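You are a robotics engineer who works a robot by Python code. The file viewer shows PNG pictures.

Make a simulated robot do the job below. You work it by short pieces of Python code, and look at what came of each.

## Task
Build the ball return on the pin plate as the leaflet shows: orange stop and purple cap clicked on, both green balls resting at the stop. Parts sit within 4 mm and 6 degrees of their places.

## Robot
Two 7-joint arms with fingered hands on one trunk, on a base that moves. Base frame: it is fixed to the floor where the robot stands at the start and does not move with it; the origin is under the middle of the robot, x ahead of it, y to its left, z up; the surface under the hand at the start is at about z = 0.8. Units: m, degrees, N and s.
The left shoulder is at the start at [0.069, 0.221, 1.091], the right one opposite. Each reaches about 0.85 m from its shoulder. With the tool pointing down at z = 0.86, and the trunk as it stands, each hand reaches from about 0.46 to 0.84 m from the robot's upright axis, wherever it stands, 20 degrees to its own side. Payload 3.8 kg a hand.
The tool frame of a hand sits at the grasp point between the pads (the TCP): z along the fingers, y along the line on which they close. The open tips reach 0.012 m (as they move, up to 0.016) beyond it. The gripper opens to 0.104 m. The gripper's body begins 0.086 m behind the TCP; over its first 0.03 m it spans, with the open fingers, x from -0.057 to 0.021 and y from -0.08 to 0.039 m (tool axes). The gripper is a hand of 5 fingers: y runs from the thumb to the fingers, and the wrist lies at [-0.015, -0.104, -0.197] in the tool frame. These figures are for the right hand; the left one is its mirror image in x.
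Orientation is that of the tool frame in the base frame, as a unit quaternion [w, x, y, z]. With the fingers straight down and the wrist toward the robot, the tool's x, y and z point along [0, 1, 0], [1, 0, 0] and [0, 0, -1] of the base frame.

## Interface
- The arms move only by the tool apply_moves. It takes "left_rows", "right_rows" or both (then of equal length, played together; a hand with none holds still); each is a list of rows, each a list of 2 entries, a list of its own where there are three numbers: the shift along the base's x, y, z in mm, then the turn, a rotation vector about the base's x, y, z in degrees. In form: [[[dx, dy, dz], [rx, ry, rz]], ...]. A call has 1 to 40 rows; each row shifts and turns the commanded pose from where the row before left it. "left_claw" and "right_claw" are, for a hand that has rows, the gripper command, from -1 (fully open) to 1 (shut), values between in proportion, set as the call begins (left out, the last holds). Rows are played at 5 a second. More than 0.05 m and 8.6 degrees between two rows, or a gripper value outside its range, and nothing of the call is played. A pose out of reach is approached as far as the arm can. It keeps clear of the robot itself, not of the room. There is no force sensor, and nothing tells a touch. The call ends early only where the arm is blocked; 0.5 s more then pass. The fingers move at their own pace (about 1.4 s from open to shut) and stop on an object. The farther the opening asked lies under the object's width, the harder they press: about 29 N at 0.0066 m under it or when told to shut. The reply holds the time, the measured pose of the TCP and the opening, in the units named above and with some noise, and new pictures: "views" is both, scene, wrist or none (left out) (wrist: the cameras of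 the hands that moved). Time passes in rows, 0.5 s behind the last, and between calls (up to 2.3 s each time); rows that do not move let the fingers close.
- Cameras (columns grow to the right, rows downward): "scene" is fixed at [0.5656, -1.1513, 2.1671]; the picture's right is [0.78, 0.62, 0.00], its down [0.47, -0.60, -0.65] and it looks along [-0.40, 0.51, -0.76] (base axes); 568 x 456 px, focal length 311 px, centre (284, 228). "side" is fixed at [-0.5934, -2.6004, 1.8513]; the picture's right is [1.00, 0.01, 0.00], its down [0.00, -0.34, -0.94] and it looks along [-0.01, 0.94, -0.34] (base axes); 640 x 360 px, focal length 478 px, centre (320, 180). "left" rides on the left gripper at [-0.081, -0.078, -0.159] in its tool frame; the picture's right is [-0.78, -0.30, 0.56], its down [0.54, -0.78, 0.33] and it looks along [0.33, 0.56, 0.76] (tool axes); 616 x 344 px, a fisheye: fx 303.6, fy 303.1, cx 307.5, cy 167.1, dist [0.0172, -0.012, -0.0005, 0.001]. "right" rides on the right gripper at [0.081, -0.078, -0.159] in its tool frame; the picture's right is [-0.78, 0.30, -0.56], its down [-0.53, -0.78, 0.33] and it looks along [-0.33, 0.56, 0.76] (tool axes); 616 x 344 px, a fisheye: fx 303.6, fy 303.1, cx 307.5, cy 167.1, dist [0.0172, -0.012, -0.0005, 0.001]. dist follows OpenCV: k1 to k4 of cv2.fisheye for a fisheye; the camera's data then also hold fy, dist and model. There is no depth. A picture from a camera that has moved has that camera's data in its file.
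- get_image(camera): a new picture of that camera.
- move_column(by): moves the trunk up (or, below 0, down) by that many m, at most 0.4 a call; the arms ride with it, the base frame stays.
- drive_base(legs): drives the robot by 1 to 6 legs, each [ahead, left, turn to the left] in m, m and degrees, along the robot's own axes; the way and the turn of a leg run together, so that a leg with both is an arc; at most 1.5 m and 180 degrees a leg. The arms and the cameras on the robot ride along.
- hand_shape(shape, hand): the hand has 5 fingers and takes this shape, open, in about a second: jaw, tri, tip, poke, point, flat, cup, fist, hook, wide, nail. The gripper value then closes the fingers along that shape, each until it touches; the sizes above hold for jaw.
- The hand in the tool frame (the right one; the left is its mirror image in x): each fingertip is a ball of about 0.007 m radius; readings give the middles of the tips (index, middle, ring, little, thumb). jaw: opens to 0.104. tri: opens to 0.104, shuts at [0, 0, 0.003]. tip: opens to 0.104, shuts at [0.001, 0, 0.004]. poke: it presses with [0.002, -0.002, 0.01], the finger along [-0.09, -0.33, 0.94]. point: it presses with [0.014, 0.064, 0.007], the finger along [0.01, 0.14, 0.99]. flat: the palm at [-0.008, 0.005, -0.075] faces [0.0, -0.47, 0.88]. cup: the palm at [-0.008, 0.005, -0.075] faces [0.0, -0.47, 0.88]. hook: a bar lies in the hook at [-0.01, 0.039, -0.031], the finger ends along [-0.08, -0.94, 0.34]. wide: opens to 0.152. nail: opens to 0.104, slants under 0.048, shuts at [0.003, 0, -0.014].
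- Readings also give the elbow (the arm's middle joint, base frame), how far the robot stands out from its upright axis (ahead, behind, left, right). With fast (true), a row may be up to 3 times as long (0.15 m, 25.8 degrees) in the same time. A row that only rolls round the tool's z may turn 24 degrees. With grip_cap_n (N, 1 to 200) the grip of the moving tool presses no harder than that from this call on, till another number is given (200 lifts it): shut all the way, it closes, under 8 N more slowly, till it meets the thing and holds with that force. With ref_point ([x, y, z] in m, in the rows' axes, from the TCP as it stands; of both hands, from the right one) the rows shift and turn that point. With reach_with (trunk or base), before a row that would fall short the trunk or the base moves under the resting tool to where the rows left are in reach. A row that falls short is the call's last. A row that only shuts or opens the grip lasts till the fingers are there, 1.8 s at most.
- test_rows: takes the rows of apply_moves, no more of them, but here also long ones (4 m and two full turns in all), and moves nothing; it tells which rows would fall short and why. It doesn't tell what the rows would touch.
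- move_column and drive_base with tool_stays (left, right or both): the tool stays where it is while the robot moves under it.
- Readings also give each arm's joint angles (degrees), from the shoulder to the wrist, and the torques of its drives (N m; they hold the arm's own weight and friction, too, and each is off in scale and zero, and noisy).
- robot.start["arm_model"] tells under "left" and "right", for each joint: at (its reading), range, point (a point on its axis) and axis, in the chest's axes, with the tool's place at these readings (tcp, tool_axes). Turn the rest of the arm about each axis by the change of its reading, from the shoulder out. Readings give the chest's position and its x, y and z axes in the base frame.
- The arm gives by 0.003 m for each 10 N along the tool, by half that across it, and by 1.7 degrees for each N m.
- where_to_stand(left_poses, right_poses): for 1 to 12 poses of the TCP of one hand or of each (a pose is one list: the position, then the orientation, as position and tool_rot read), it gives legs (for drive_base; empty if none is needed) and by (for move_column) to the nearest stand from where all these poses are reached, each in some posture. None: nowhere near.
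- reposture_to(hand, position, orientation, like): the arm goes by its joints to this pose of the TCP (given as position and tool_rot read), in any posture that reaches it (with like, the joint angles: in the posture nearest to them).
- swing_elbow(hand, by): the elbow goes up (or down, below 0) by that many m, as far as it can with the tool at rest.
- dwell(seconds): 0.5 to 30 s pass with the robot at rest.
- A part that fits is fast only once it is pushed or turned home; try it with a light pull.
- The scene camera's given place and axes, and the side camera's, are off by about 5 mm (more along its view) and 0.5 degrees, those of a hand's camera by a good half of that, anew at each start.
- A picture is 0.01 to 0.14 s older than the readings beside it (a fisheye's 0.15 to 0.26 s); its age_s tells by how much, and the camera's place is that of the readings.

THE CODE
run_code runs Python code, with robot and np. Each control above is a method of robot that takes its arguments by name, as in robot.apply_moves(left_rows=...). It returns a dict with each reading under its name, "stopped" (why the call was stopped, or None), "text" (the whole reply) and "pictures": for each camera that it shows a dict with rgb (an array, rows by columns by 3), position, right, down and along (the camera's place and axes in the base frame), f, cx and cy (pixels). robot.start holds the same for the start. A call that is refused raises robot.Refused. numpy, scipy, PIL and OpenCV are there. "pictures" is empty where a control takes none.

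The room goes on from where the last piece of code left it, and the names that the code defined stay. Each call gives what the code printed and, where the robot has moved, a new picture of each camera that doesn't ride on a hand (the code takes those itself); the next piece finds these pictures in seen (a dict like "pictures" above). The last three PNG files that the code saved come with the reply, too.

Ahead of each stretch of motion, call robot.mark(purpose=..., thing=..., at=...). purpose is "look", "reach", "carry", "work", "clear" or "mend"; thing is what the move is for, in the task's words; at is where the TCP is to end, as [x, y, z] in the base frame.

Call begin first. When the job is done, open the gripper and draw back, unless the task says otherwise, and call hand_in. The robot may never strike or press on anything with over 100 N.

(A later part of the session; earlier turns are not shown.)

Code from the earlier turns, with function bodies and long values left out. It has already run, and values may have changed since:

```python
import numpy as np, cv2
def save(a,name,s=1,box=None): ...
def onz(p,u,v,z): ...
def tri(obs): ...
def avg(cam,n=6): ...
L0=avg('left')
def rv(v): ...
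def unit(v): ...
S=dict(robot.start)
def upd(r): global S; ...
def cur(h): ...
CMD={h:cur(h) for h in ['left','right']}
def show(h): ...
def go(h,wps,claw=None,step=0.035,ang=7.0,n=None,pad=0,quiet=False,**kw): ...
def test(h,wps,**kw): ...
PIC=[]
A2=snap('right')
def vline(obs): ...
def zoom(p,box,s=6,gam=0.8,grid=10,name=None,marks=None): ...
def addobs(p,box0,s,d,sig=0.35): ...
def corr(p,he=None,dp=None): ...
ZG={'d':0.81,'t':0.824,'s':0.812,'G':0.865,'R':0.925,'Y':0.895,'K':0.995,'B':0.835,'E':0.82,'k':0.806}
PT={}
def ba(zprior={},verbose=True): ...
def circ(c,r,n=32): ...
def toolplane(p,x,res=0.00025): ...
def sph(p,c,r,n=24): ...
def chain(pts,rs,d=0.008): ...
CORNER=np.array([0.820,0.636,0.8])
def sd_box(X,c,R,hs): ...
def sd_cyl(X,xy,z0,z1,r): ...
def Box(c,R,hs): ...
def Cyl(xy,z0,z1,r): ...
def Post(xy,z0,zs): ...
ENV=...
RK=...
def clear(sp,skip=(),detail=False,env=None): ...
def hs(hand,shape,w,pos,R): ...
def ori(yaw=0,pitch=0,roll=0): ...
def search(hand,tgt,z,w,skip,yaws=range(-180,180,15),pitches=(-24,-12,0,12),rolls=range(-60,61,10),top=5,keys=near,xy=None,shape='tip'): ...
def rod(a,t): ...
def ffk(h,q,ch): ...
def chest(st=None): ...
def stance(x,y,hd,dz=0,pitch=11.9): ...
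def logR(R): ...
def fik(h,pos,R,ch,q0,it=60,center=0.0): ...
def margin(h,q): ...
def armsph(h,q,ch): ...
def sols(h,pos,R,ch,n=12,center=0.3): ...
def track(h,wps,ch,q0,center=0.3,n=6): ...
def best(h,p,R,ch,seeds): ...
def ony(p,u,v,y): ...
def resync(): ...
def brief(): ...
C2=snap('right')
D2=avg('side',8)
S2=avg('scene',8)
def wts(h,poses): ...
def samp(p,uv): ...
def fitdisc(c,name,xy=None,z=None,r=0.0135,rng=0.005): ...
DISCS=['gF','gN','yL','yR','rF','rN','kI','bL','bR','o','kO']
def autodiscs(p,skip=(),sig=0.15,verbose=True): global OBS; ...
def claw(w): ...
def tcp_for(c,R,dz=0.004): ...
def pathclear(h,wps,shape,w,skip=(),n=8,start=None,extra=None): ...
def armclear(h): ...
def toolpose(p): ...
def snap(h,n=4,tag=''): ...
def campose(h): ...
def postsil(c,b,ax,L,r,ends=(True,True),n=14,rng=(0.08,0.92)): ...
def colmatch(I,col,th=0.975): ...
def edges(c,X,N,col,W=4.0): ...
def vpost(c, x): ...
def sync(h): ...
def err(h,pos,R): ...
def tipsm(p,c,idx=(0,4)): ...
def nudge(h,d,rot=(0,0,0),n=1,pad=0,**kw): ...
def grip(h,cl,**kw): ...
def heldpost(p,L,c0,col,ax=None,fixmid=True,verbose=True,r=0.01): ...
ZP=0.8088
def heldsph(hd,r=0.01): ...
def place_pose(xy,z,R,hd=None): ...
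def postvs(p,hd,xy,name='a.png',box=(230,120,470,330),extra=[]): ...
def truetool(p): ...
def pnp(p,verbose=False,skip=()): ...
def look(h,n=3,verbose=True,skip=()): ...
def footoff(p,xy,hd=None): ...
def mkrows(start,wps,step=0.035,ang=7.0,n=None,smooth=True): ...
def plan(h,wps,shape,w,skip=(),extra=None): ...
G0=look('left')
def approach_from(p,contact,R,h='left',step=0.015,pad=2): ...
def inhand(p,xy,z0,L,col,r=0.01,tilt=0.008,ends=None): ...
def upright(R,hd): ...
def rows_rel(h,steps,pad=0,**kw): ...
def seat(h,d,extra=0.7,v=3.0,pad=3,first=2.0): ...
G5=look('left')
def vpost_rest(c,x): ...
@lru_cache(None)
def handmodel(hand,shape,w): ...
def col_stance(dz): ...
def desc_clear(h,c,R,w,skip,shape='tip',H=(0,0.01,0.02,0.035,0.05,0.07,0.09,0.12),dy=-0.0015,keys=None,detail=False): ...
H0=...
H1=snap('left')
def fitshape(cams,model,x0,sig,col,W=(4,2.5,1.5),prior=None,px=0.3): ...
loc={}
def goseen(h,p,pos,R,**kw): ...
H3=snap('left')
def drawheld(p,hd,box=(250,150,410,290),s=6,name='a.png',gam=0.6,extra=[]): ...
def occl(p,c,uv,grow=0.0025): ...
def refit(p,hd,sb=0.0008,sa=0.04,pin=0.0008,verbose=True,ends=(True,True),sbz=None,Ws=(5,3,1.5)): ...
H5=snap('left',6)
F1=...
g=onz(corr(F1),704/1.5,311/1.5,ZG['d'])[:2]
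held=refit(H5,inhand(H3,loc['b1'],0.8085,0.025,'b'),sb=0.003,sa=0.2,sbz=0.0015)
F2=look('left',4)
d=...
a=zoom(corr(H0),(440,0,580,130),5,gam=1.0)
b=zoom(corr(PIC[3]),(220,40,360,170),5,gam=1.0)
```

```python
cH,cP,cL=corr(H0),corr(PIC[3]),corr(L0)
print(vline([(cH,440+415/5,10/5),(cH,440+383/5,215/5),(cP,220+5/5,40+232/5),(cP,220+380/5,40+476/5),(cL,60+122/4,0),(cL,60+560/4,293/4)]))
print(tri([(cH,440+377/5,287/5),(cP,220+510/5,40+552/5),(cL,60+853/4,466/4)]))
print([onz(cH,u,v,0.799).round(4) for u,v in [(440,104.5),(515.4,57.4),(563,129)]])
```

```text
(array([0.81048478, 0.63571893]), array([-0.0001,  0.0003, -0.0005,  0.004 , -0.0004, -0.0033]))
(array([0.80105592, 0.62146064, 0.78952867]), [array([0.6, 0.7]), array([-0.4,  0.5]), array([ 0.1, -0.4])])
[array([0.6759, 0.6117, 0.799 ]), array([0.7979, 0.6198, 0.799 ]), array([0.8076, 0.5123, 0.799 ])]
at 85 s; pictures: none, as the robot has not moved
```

```python
CORNER[:]=[0.811,0.634,0.8]
for k in ('r1','r2','k2'): ENV[k]=Post(RK[k][0],0.806,RK[k][1])
cg=np.array([0.6150,0.5183,0.825])
res=sorted([(desc_clear('left',cg,ori(y,pi_,r_),0.029,['b1','b2'],H=(0,0.02,0.04,0.07,0.1,0.14,0.18,0.22)),y,pi_,r_) for y in range(-5,25,5) for pi_ in(-8,-11) for r_ in range(-14,0,2)],reverse=True)[:4]
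for v,y,pi_,r_ in res: print((y,pi_,r_),{k:float(v) for k,v in desc_clear('left',cg,ori(y,pi_,r_),0.029,['b1','b2'],H=(0,0.02,0.04,0.07,0.1,0.14,0.18,0.22),detail=4).items()})
Rg=ori(*res[0][1:]); pg=cg-Rg@[0,-0.0007,0.0035]
p0,R0_=CMD['left']
wps=[(p0+[0,0,0.05],R0_,0.025),(np.array([0.42,0.24,0.98]),Rg),(np.array([0.58,0.43,1.06]),Rg),(pg+[0,0,0.23],Rg)]
if plan('left',wps,'tip',0.029,skip=['pbR']):
    robot.mark(purpose='reach',thing='blue post',at=pg.tolist())
    go('left',wps,step=0.04)
    print(armclear('left'))
    q=np.array(S['left_joint angles'])
    for z in (0.11,0.05,0):
        q,ok=fik('left',pg+[0,0,z],Rg,col_stance(0.13),q); print(z,q.round(),ok,clear(armsph('left',q,col_stance(0.13)),detail=3))
```

```text
(5, -11, -10) {'wallL': 15.9, 'k2': 16.7, 'funnel': 17.8, 'r2': 17.9}
(5, -11, -8) {'k2': 14.3, 'r2': 15.6, 'funnel': 16.7, 'funarm': 22.4}
(0, -11, -8) {'funnel': 13.5, 'r2': 16.5, 'wallL': 17.3, 'k2': 19.4}
(10, -11, -12) {'k2': 13.3, 'wallL': 14.9, 'r2': 18.1, 'funnel': 22.5}
hand {'plate': 6.6, 'bench': 15.6, 'wallL': 15.9, 'pgN': 53.4, 'pgF': 71.1}
   [-20.  20. -26. 123. -14. -83.  50.] True {'wallL': 167.0, 'pbR': 216.0}
   [-17.  46.   4. 125.  36. -74.  42.] True {'wallL': 58.9, 'k1': 261.9}
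   [ 22.  63. -10.  77.  67. -70.  12.] True {'wallL': 45.1, 'k1': 225.8}
   [ 48.  57. -21.  43.  67. -70. -11.] True {'wallL': -1.0, 'k1': 223.3}
20 every row is in reach
left t 89.0 pos [0.6149 0.5184 1.0602] err mm [-1.4 -0.6  2. ] rot err [ 0.1  0.1 -0. ] w 0.0295 q [43.7, 46.9, 6.0, 46.1, 43.7, -78.8, -15.2] elbow [0.2523, 0.4145, 1.2326] tq [12.93, 9.45, 3.75, 7.31, 0.29, 0.64, 0.07] stopped None
{'wallL': 2.3, 'k1': 208.3, 'k2': 222.3}
0.11 [ 40.  49.  11.  54.  47. -81. -14.] True {'wallL': np.float64(-0.6), 'k1': np.float64(81.8), 'k2': np.float64(97.0)}
0.05 [ 38.  46.  10.  48.  47. -74. -18.] True {'wallL': np.float64(0.0), 'k1': np.float64(41.0), 'k2': np.float64(48.9)}
0 [ 40.  44.   9.  39.  47. -67. -23.] True {'wallL': np.float64(1.0), 'k1': np.float64(4.4), 'k2': np.float64(8.1)}
at 89 s; pictures: scene, side
```

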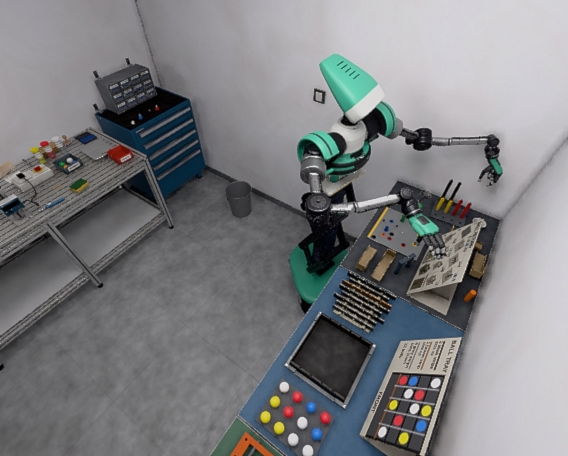

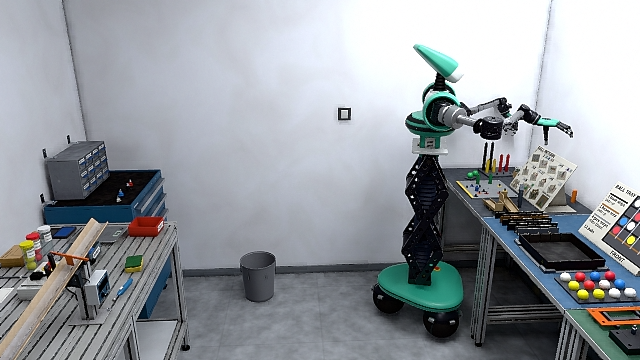

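```python
S3=avg('scene',8); D3=avg('side',8)
def armsph(h,q,ch):
    p,r,P,A=ffk(h,np.array(q,float),ch); sh,el,wr=P[1],P[3],P[5]; f0=P[4]
    o=chain([sh,P[2],(P[2]+el)/2,el],[0.06,0.055,0.03,0.035],0.03)+chain([el-A[3]*0.02,el+A[3]*0.02],[0.06,0.06],0.02)+chain([el,f0,(f0+wr)/2,wr],[0.036,0.033,0.024,0.023],0.012)
    e1=unit(np.cross(A[5],A[4])); e2=np.cross(A[5],e1); o.append([*wr,0.031])
    for sg in(1,-1):
        for a in np.arange(0,6.28,0.523): o.append([*(wr+sg*A[5]*0.029+0.02*(np.cos(a)*e1+np.sin(a)*e2)),0.01])
    return np.array(o)
def allsph(h,shape='tip'): 
    return np.vstack([armsph(h,S[h+'_joint angles'],chest()),hs(h,shape,S[h+'_grip_width'],*cur(h))[-25:]])
def ov(cam,box,s):
    m=np.vstack([allsph('left'),allsph('right','jaw')]); c=dict(cam); c['cx']=cam['cx']-0.5; c['cy']=cam['cy']-0.5
    return zoom(c,box,s,gam=0.6),zoom(c,box,s,gam=0.6,marks=[sph(c,x[:3],x[3]) for x in m])
a,b=ov(S3,(380,115,520,265),4.6); save(np.hstack([a,b]),'a.png')
a,b=ov(D3,(470,85,590,165),9); save(np.vstack([a,b]),'b.png')
print(armclear('left'))
```

```text
{'wallL': 10.1, 'k1': 211.2, 'k2': 225.2}
at 89 s; pictures: a.png, b.png
```

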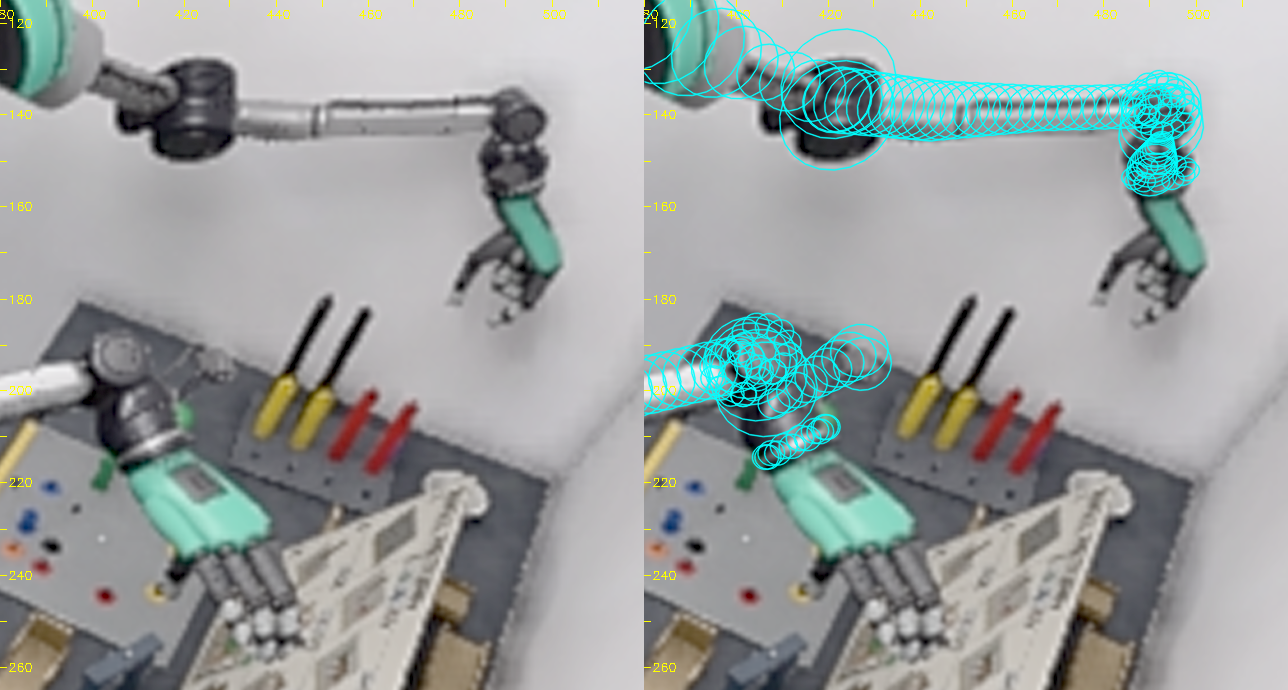

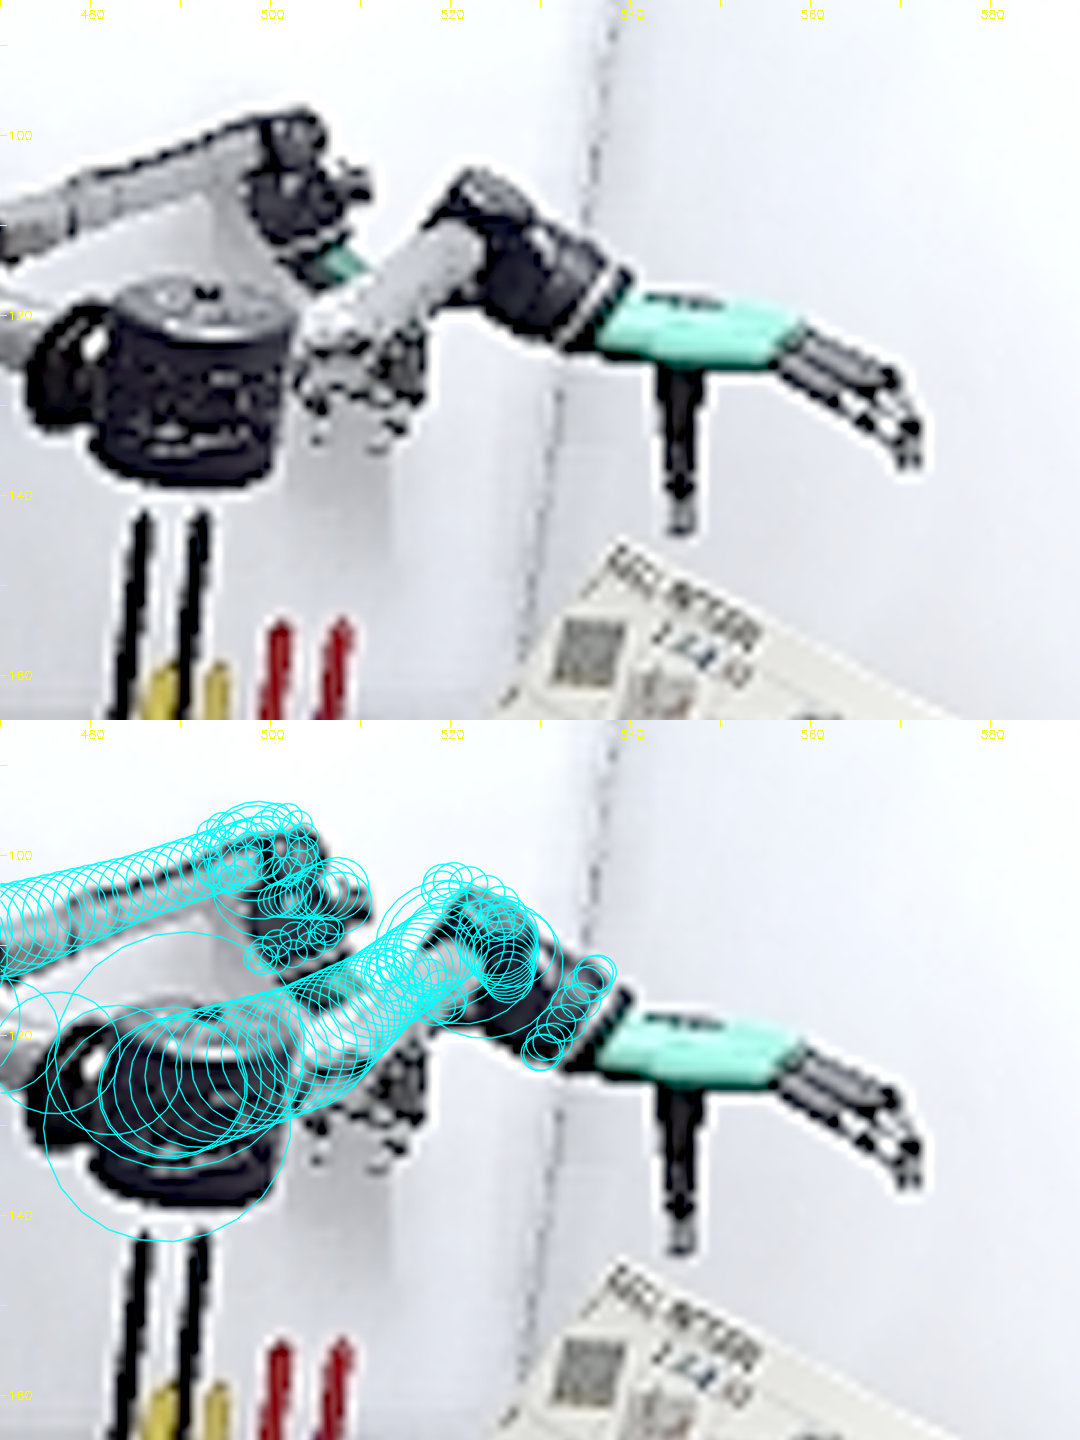

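```python
upd(robot.move_column(by=-0.11)); upd(robot.dwell(seconds=0.5)); sync('left'); sync('right'); show('left'); print(armclear('left'))
H1=snap('left'); c=corr(H1)
for R in (Rg,ori(5,-12,-8),ori(8,-13,-9),ori(3,-14,-7)):
    q,ok=fik('left',pg,R,chest(),np.array(S['left_joint angles'])); print(q.round(),ok,{k:float(v) for k,v in clear(armsph('left',q,chest()),detail=3).items()},{k:float(v) for k,v in desc_clear('left',cg,R,0.029,['b2'],detail=3).items()})
x,sd,info,M=fitshape([c],vpost_rest,[*cg[:2],0.8083,0.025,0.0097],[0.003,0.003,0,0,0.0004],'b'); print((x*1000).round(1),(sd*1000).round(1),info)
zoom(c,(250,130,470,310),5,name='a.png',gam=0.7,marks=[circ(x[:3],0.01),circ(x[:3]+[0,0,0.025],0.01)]+tipsm(H1,c))
```

```text
left t 91.5 pos [0.6144 0.5182 0.9504] err mm [-0.9 -0.6 -0.1] rot err [ 0.  0. -0.] w 0.0295 q [42.0, 46.8, 10.8, 51.3, 42.9, -81.2, -14.6] elbow [0.2579, 0.414, 1.1114] tq [12.31, 10.09, 3.9, 7.31, 0.35, 0.63, 0.08] stopped None
{'wallL': 8.0, 'k1': 97.4, 'k2': 112.5}
[ 45.  42.   9.  29.  43. -63. -27.] True {'wallL': 6.8, 'k2': 14.1, 'k1': 14.3} {'wallL': 15.9, 'k2': 16.7, 'funnel': 17.8}
[ 45.  41.   8.  30.  41. -64. -25.] True {'wallL': 13.4, 'k2': 14.3, 'k1': 16.3} {'r2': 15.5, 'funnel': 16.3, 'k2': 17.4}
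[ 46.  41.   8.  29.  40. -64. -22.] True {'wallL': 13.1, 'k2': 14.9, 'k1': 17.4} {'r2': 16.2, 'k2': 18.5, 'funnel': 18.7}
[ 52.  41.   5.  22.  39. -63. -29.] True {'wallL': 14.9, 'k2': 19.4, 'k1': 25.3} {'funnel': 13.8, 'r2': 14.5, 'funarm': 20.1}
[615.  517.6 808.3  25.    9.7] [0.1 0.1 0.  0.  0.1] (41, 38, 0.12)
at 92 s; pictures: scene, side, a.png
```

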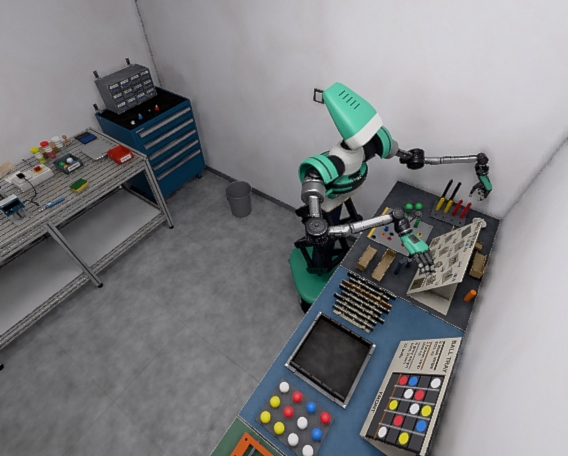

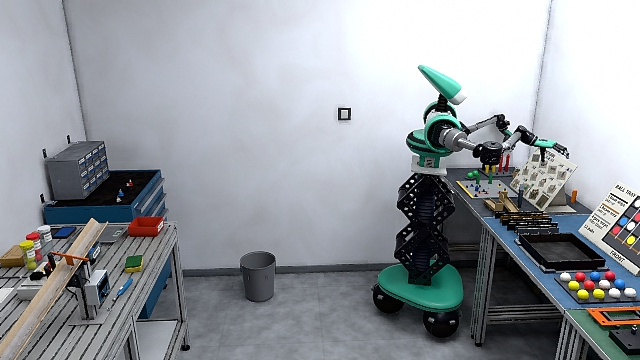

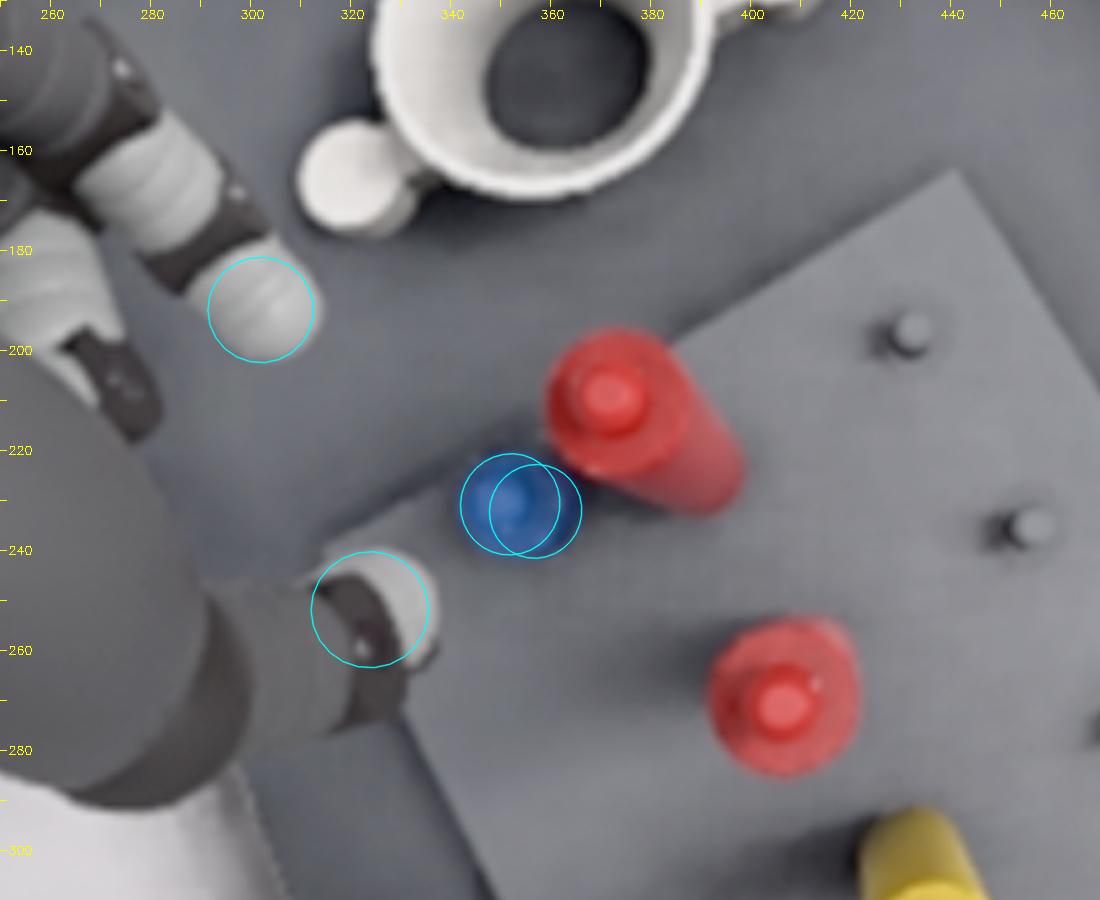

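```python
Rg=ori(6,-12,-8); cg=np.array([x[0],x[1],0.825]); pg=cg-Rg@[0,-0.0003,0.0035]
if plan('left',[(pg+[0,0,0.03],Rg),(pg,Rg)],'tip',0.029,skip=['b2']):
    goseen('left',H1,pg+[0,0,0.028],Rg,step=0.02,pad=3); print(armclear('left'))
    H2=snap('left'); c=corr(H2)
    x,sd,info,M=fitshape([c],vpost_rest,[*cg[:2],0.8083,0.025,0.0097],[0.003,0.003,0,0,0.0004],'b'); print((x*1000).round(1),info)
    cg=np.array([x[0],x[1],0.825]); pg=cg-Rg@[0,-0.0003,0.0035]
    q,ok=fik('left',pg,Rg,chest(),np.array(S['left_joint angles'])); cl=clear(armsph('left',q,chest())); print(cl)
    if cl>0.006 and info[1]>25:
        goseen('left',H2,pg,Rg,step=0.008,pad=3); print(armclear('left'))
        H3=snap('left'); h0=inhand(H3,cg[:2],0.8083,0.025,'b'); drawheld(H3,h0,extra=tipsm(H3,corr(H3)))
```

```text
hand {'rack': 7.2, 'bench': 13.0, 'r2': 14.7, 'k2': 15.2, 'wallL': 18.2}
   [ 41.  44.   5.  40.  45. -68. -19.] True {'wallL': 15.7, 'k1': 36.8}
   [ 44.  43.   2.  32.  46. -63. -22.] True {'k2': 14.3, 'wallL': 15.5}
6 every row is in reach
left t 93.6 pos [0.6173 0.5179 0.8563] err mm [ 1.3 -0.2 -0. ] rot err [-0.1  0.1  0. ] w 0.0295 q [42.4, 42.7, 8.8, 38.2, 40.9, -68.6, -20.5] elbow [0.2637, 0.3929, 1.0954] tq [12.41, 10.4, 3.16, 7.86, 0.42, 0.51, 0.11] stopped None
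{'wallL': 13.5, 'k1': 35.6, 'k2': 37.7}
[613.2 517.  808.3  25.    8.6] (40, 31, 0.23)
0.013068935862991026
left t 95.5 pos [0.6143 0.5168 0.8299] err mm [-0.1 -0.3  0.6] rot err [-0.3  0.1 -0.1] w 0.0295 q [43.4, 41.5, 8.5, 33.0, 40.8, -64.6, -23.1] elbow [0.264, 0.3901, 1.0985] tq [12.87, 9.73, 2.9, 7.82, 0.39, 0.6, 0.11] stopped None
{'k2': 13.3, 'k1': 14.4, 'wallL': 16.1}
   fit [613.9 515.4 808.3  25.    8.8  -5.4   7.8] (40, 35, 0.11) foot in tool [ 2.8  3.7 20.3] axis-pinch mm [ 0.9  0.3 -0.2]
at 96 s; pictures: scene, side, a.png
```

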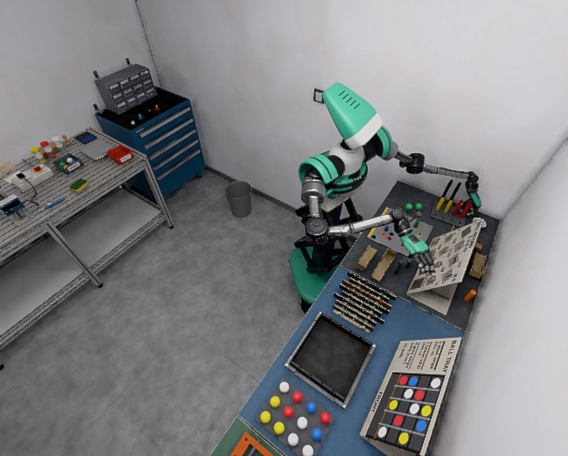

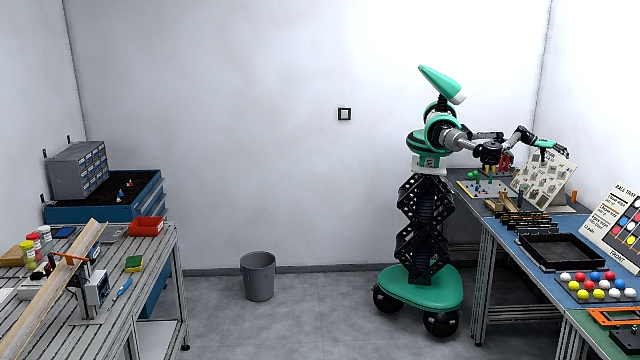

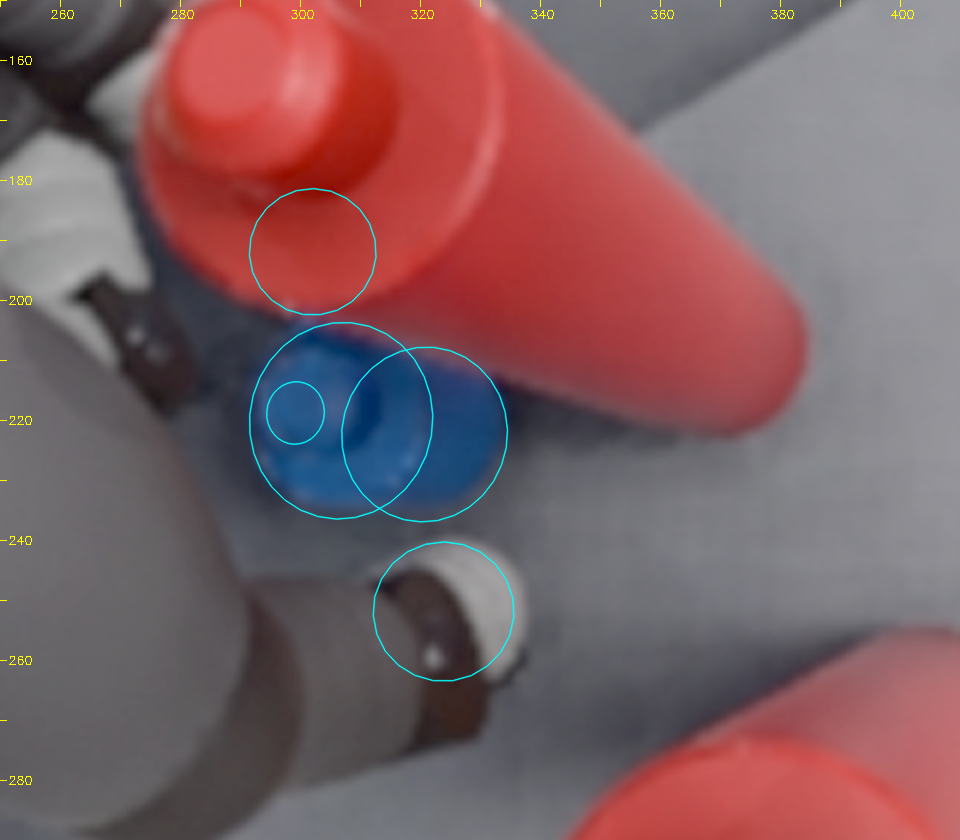

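```python
grip('left',1,grip_cap_n=7)
robot.mark(purpose='carry',thing='blue post',at=[*PT['bL'],0.83])
p0,R0_=CMD['left']
go('left',[(p0+[0,0,0.02],R0_,0.008),(p0+[0.002,0.0,0.11],R0_,0.02)],pad=1); del ENV['b2']
print(S['left_fingertips'],armclear('left'))
H5=snap('left',6); held=refit(H5,h0,sb=0.003,sa=0.2,sbz=0.0012)
drawheld(H5,held,gam=0.65)
```

```text
grip 0.0186 [[-0.0007, 0.0153, 0.0038], [0.0095, -0.0041, -0.049], [0.0252, -0.0071, -0.0572], [0.0361, -0.0077, -0.0639], [0.0, -0.0158, 0.0015]] None
left t 99.2 pos [0.6168 0.5161 0.9399] err mm [ 0.4 -1.   0.6] rot err [-0.3  0.1 -0.1] w 0.0169 q [42.1, 46.1, 9.7, 50.8, 41.0, -80.2, -13.9] elbow [0.2553, 0.41, 1.1067] tq [12.8, 10.93, 4.11, 7.75, 0.35, 0.5, 0.11] stopped None
[[-0.0007, 0.0153, 0.0038], [0.0084, -0.0029, -0.0582], [0.0242, -0.0052, -0.0652], [0.0371, -0.0059, -0.0696], [0.0, -0.0158, 0.0015]] {'wallL': 16.7, 'k1': 90.4, 'k2': 103.9}
   refit n 22 med px 0.18 foot [ 3.7  2.1 20.2] change [  0.9   1.6   0.3 -39.7 -83.2  -0.2] axis-pinch [ 1.  -0.  -0.2] world tilt [ 4.7 -1.3]
at 99 s; pictures: scene, side, a.png
```

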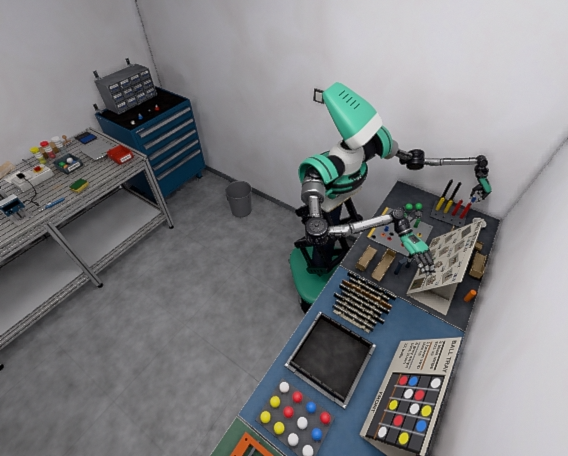

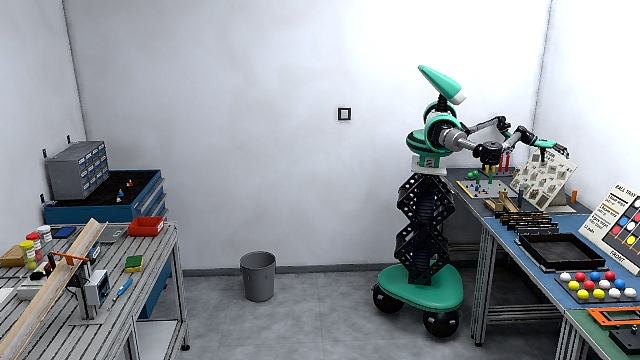

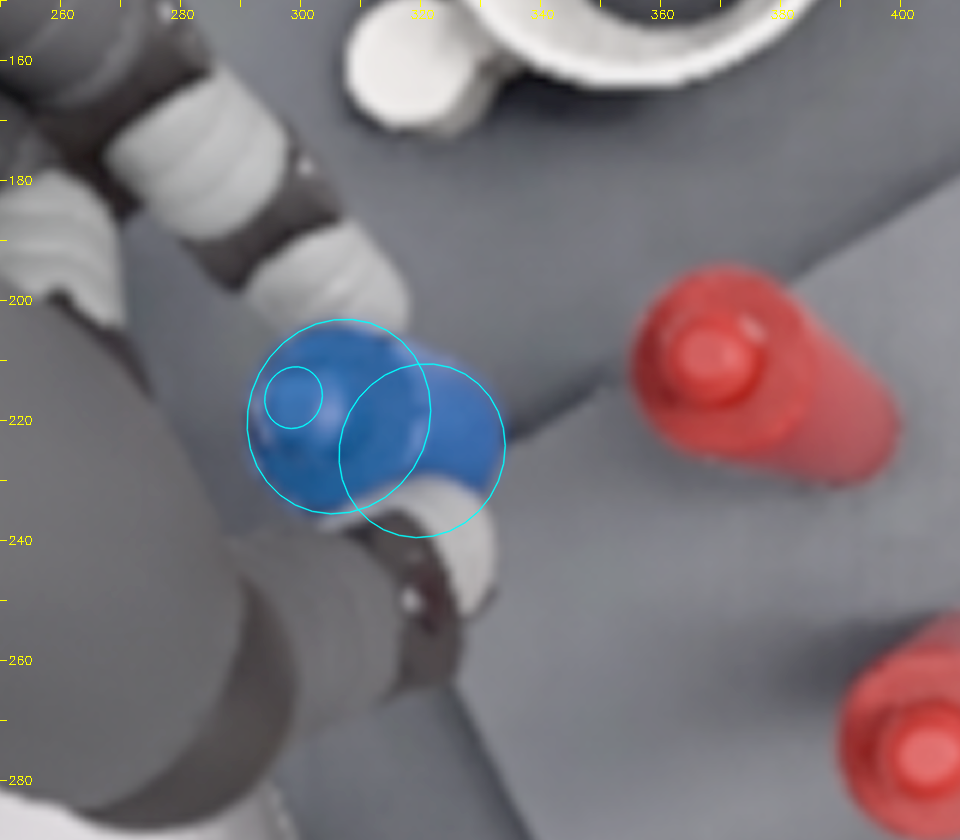

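```python
upd(robot.move_column(by=0.11)); sync('left'); sync('right'); show('left')
ch=chest()
for y in (-100,-85,-70,-50,-30,0,50,70,85,100):
    Rp=upright(rv([0,0,y-6])@CMD['left'][1],held); ph=place_pose(PT['bL'],ZG['d'],Rp)
    Rm=upright(rv([0,0,(y-6)*0.7])@CMD['left'][1],held)
    wps=[(np.array([0.57,0.40,1.04]),CMD['left'][1]),(np.array([0.38,0.2,0.96]),Rm),(ph+[0,0,0.06],Rp,0.025),(ph,Rp,0.012)]
    q,ok=track('left',wps,ch,S['left_joint angles'])[-1]
    print(y,q.round(),ok,pathclear('left',wps,'tip',0.03,skip=['plate','bench','wallL','k2']))
```

```text
left t 101.2 pos [0.6172 0.5162 1.0477] err mm [ 2.1 -0.8  0.3] rot err [-0.1 -0.2  0. ] w 0.0169 q [44.0, 44.0, 9.2, 45.1, 37.4, -78.1, -16.1] elbow [0.2572, 0.4004, 1.2275] tq [14.39, 10.0, 3.45, 7.74, 0.27, 0.51, 0.12] stopped None
-100 [  5.  57. -42. 100.  81. -61. -68.] True {'pgN': 18.0, 'pbR': 26.1, 'pgF': 81.9, 'r2': 96.2, 'ball2': 102.8}
-85 [ -3.  58. -35. 103.  78. -53. -56.] True {'pbR': 22.9, 'pgN': 23.2, 'pgF': 76.3, 'r2': 96.2, 'ball2': 101.9}
-70 [-10.  60. -32. 106.  74. -44. -40.] True {'pgN': 19.0, 'pbR': 25.8, 'pgF': 69.3, 'r2': 96.2, 'ball2': 103.2}
-50 [-16.  63. -31. 111.  58. -33. -10.] True {'pgN': 6.8, 'pbR': 35.1, 'pgF': 54.4, 'r2': 96.2, 'r1': 105.3}
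-30 [-26.  59. -24. 115.  34. -33.  23.] True {'pgN': -3.7, 'pbR': 48.1, 'pgF': 51.0, 'r2': 96.2, 'ball2': 97.1}
0 [-28.  56. -27. 120.   1. -44.  74.] True {'pgN': -5.8, 'pbR': 63.5, 'pgF': 70.4, 'ball2': 75.1, 'r2': 96.2}
50 [-33.  23. -18. 120. -22. -73.  98.] True {'pgN': 0.2, 'pbR': 48.3, 'pgF': 75.0, 'ball2': 77.1, 'r2': 96.2}
70 [-31.   8. -14. 117. -32. -80. 104.] True {'pgN': 11.2, 'pbR': 41.9, 'pgF': 76.3, 'ball2': 86.8, 'r2': 96.2}
85 [-29.   1. -13. 114. -36. -87. 113.] True {'pgN': 22.8, 'pbR': 38.7, 'pgF': 77.9, 'ball2': 86.0, 'r2': 96.2}
100 [-25.  -5. -10. 111. -39. -93. 122.] True {'pgN': 31.4, 'pbR': 37.4, 'pgF': 80.1, 'ball2': 89.4, 'r2': 96.2}
at 101 s; pictures: scene, side
```

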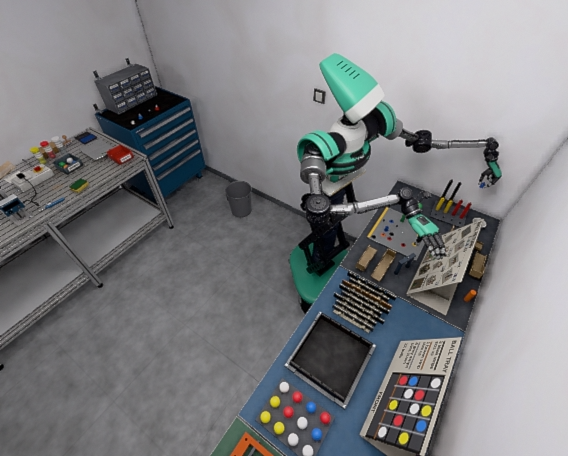

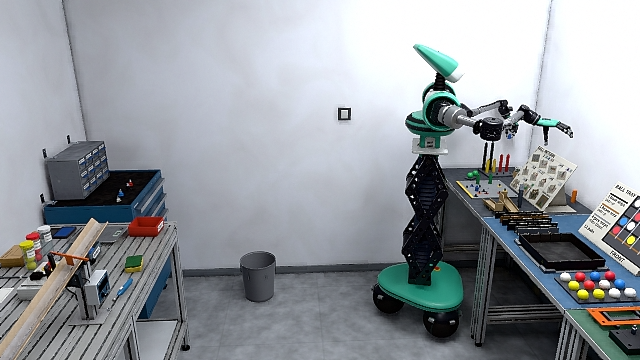

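```python
def plan(h,wps,shape,w,skip=(),extra=None,minh=3,mina=5,askip=()):
    hc=pathclear(h,wps,shape,w,skip=skip,extra=extra); print('hand',hc); good=min(hc.values())>=minh
    for q,ok in track(h,wps,chest(),S[h+'_joint angles']):
        ac={k:float(v) for k,v in clear(armsph(h,q,chest()),skip=askip,detail=2).items()}; print('  ',q.round(),ok,ac); good&=min(ac.values())>=mina
    rows=mkrows(CMD[h],wps); r=robot.test_rows(**{h+'_rows':rows[:40]}); okr='every row is in reach' in r['text']; print(len(rows),r['text'].split('\n')[0] if okr else r['text'],'' if good else 'CLEARANCE!'); return okr and good
y=-78
Rp=upright(rv([0,0,y-6])@CMD['left'][1],held); ph=place_pose(PT['bL'],ZG['d']+0.019,Rp); Rm=upright(rv([0,0,(y-6)*0.8])@CMD['left'][1],held)
wps=[(np.array([0.57,0.40,1.04]),CMD['left'][1]),(np.array([0.345,0.2,0.94]),Rm),(ph+[0,0,0.035],Rp,0.03),(ph,Rp,0.015)]
if plan('left',wps,'tip',0.02,extra=heldsph(held)):
    go('left',wps,pad=5,ang=8)
    F1=look('left',5); d=footoff(F1,PT['bL'])
    drawheld(F1,held,box=(260,150,420,290),gam=0.75,extra=[circ([*PT['bL'],ZG['d']],0.0134),circ([*PT['bL'],ZG['d']+0.012],0.0045)])
    save(F1['rgb'],'b.png',1.5)
```

```text
hand {'plate': 17.1, 'bench': 26.1, 'pgN': 32.9, 'pbR': 34.2, 'wallL': 40.2}
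   [ 17.  52.   1.  84.  52. -78.  14.] True {'wallL': 73.8, 'k1': 209.9}
   [-18.  58.  -6. 119.  72. -61. -26.] True {'wallL': 35.8, 'k1': 236.9}
   [-13.  62. -23. 114.  77. -54. -44.] True {'wallL': 36.1, 'pgN': 176.6}
   [ -7.  61. -32. 108.  77. -50. -47.] True {'wallL': 44.6, 'pgN': 143.3}
20 every row is in reach 
left t 106.2 pos [0.3    0.1934 0.8477] err mm [-0.3 -1.3  1. ] rot err [0.2 0.2 0.1] w 0.0164 q [-20.2, 28.8, -1.1, 108.2, 56.6, -77.9, -59.0] elbow [0.0235, 0.3766, 1.1053] tq [4.63, 4.61, 4.11, 7.25, 0.72, 0.26, 0.05] stopped None
   pnp ['gF', 'rN', 'bL', 'bR', 'o', 'kO'] [-1.57  0.19  0.49  0.01 -0.15 -0.17] res 0.95
   foot-target mm [ 0.5 -1.8 19.4] tilt deg [ 0.2 -0.2]
at 106 s; pictures: scene, side, a.png, b.png
```

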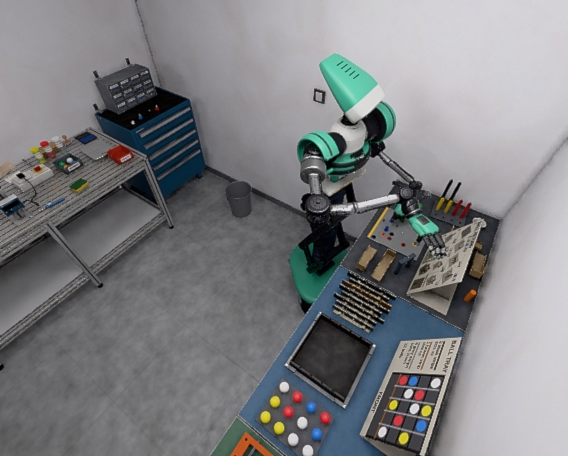

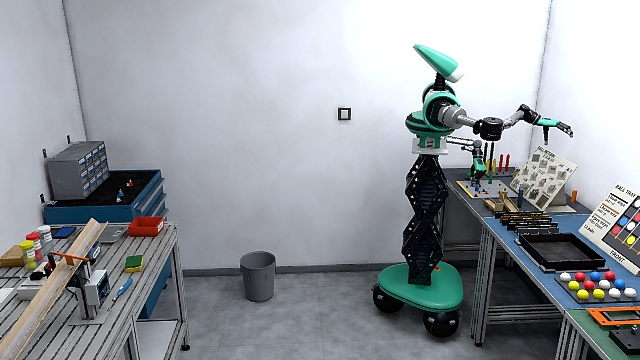

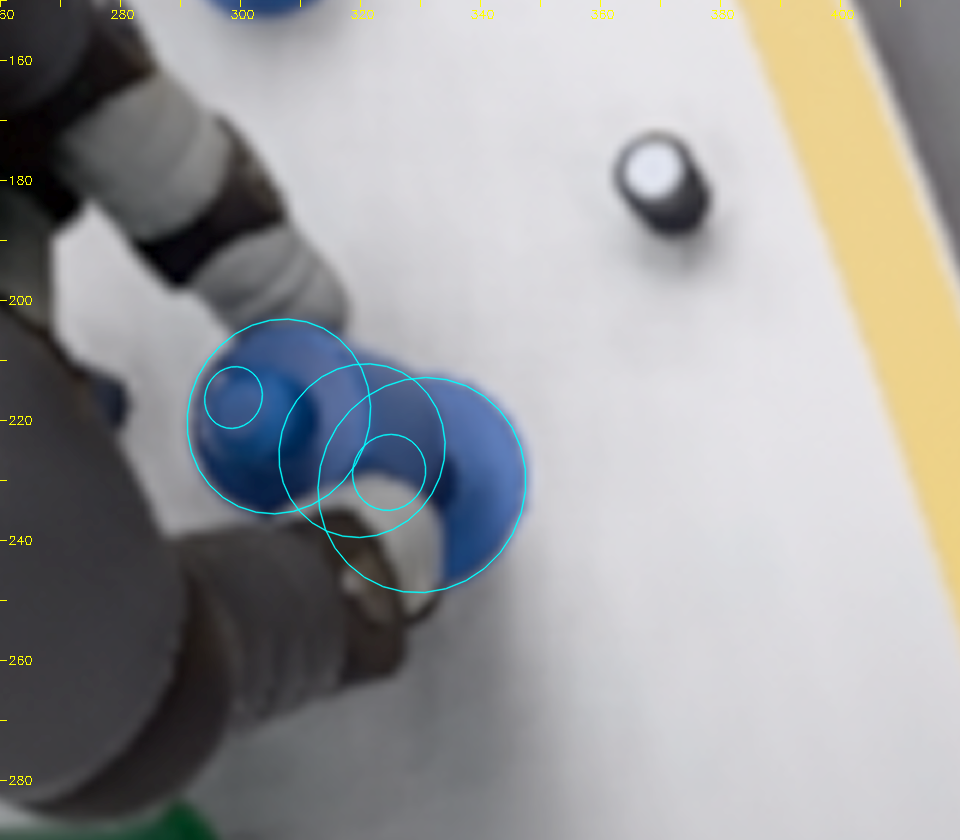

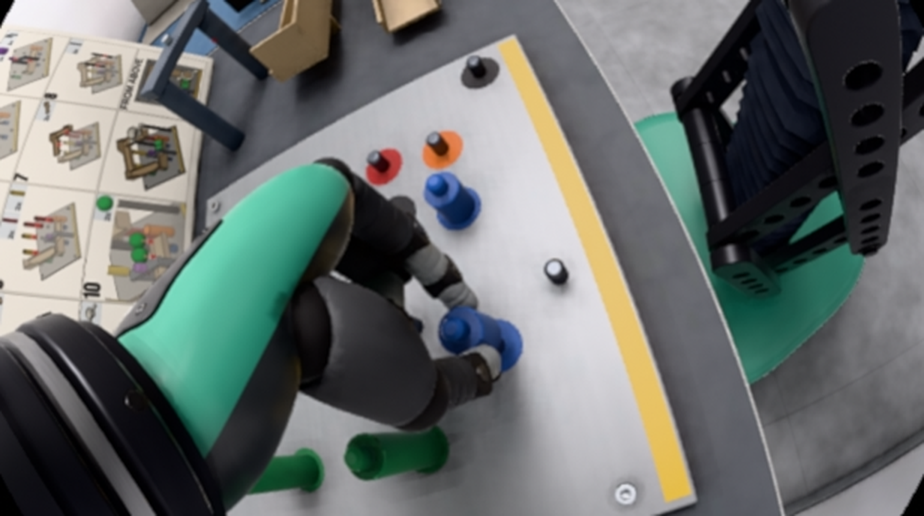

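```python
held['b']=held['b']+[0,0.0008,0]; d=footoff(F1,PT['bL'])
addobs(F1,(260,150),6,{'t_brN':(652,171)},0.3)
rows_rel('left',[[-d[0],-d[1],-4]],pad=4)
F2=look('left',4); d=footoff(F2,PT['bL'])
if np.hypot(d[0],d[1])<2.0:
    seat('left',d,first=1.0,extra=0.3,v=2.5)
    F3=look('left',4); d=footoff(F3,PT['bL']); print(S['left_fingertips'])
    drawheld(F3,held,box=(260,150,420,290),gam=0.75,extra=[circ([*PT['bL'],ZG['d']],0.0134)])
```

```text
foot-target mm [ 0.7 -2.6 19.3] tilt deg [ 0.2 -0.2]
   pnp ['gF', 'rN', 'bL', 'bR', 'o', 'kO'] [-0.19  0.45  0.58 -0.01 -0.02 -0.12] res 0.74
   foot-target mm [-0.3  0.5 15.6] tilt deg [ 0.3 -0.2]
   dtq [-1.16  1.33 -0.49 -0.41 -0.34  0.09 -0.12]
   pnp ['gF', 'rN', 'bR', 'o', 'kO'] [-1.22 -0.43  0.64  0.12 -0.08 -0.11] res 1.12
   foot-target mm [0.1 0.1 0.1] tilt deg [ 0.1 -0.1]
[[-0.0006, 0.0137, 0.0045], [0.0095, -0.003, -0.0594], [0.0248, -0.0037, -0.0667], [0.0375, -0.0053, -0.0712], [-0.0003, -0.0157, 0.0022]]
at 110 s; pictures: scene, side, a.png
```

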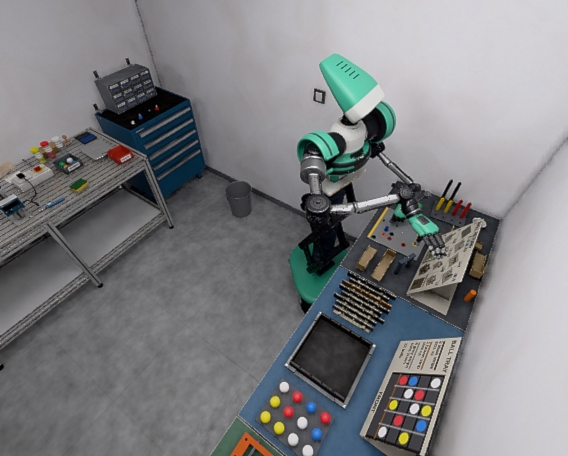

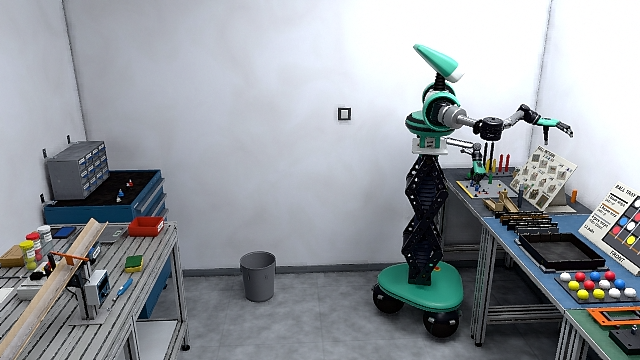

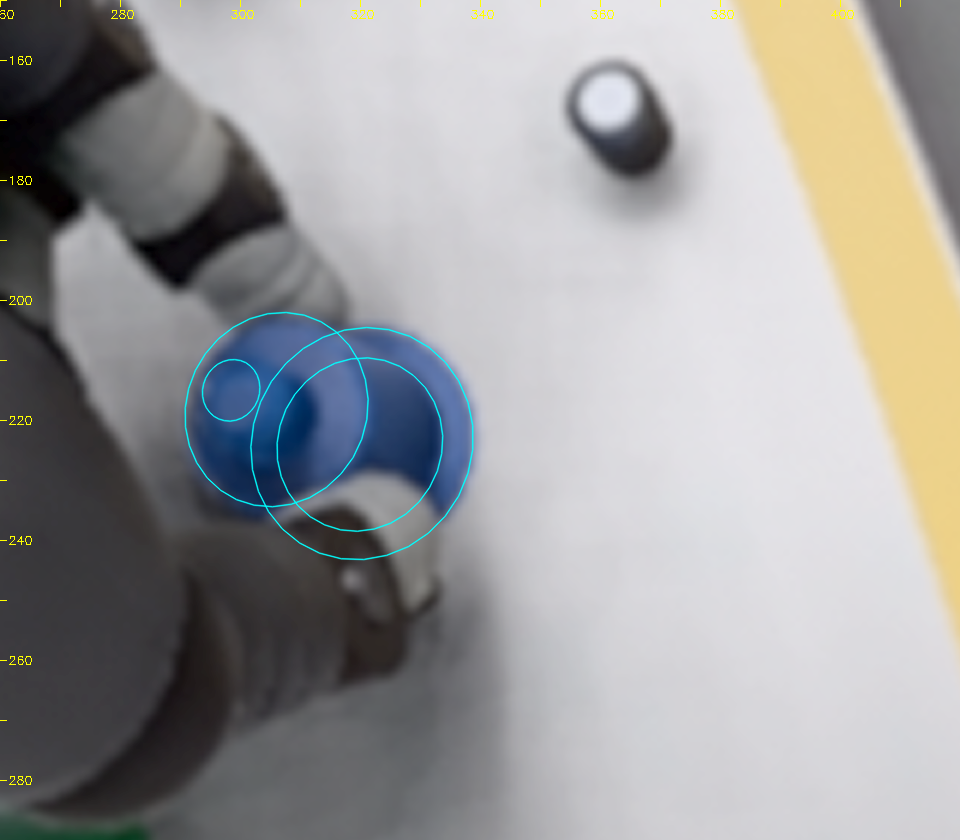

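```python
robot.mark(purpose='clear',thing='blue post',at=(CMD['left'][0]+[0,0,0.05]).tolist())
grip('left',claw(0.032)); ENV['pbL']=Post(PT['bL'],ZP,ZP+0.025)
kp=[[*PT[k],ZG['d']] for k in DISCS+['cFL','cFR','cNL']]+[[*RK[k][0],RK[k][1]+0.011] for k in('k1','k2','r1','r2')]
def half(c): c=dict(c); c['cx']=c['cx']-0.5; c['cy']=c['cy']-0.5; return c
zoom(half(S2),(355,170,495,310),8,name='a.png',gam=0.7,marks=kp)
zoom(half(D2),(450,135,590,220),9,name='b.png',gam=0.9,marks=kp)
a=zoom(corr(A2),(230,40,380,344),3,gam=0.8); b=zoom(corr(PIC[4]),(100,160,250,344),3,gam=0.8); b=np.vstack([b,np.zeros((a.shape[0]-b.shape[0],b.shape[1],3),np.uint8)])
cc=zoom(corr(C2),(30,110,180,344),3,gam=0.8); cc=np.vstack([cc,np.zeros((a.shape[0]-cc.shape[0],cc.shape[1],3),np.uint8)])
save(np.hstack([a,b,cc]),'c.png')
```

```text
grip 0.0326 [[-0.0016, 0.0241, 0.0045], [0.0094, -0.0047, -0.0484], [0.0251, -0.0074, -0.0571], [0.037, -0.0073, -0.0631], [0.0002, -0.0241, 0.0024]] None
at 111 s; pictures: scene, side, a.png, b.png, c.png
```

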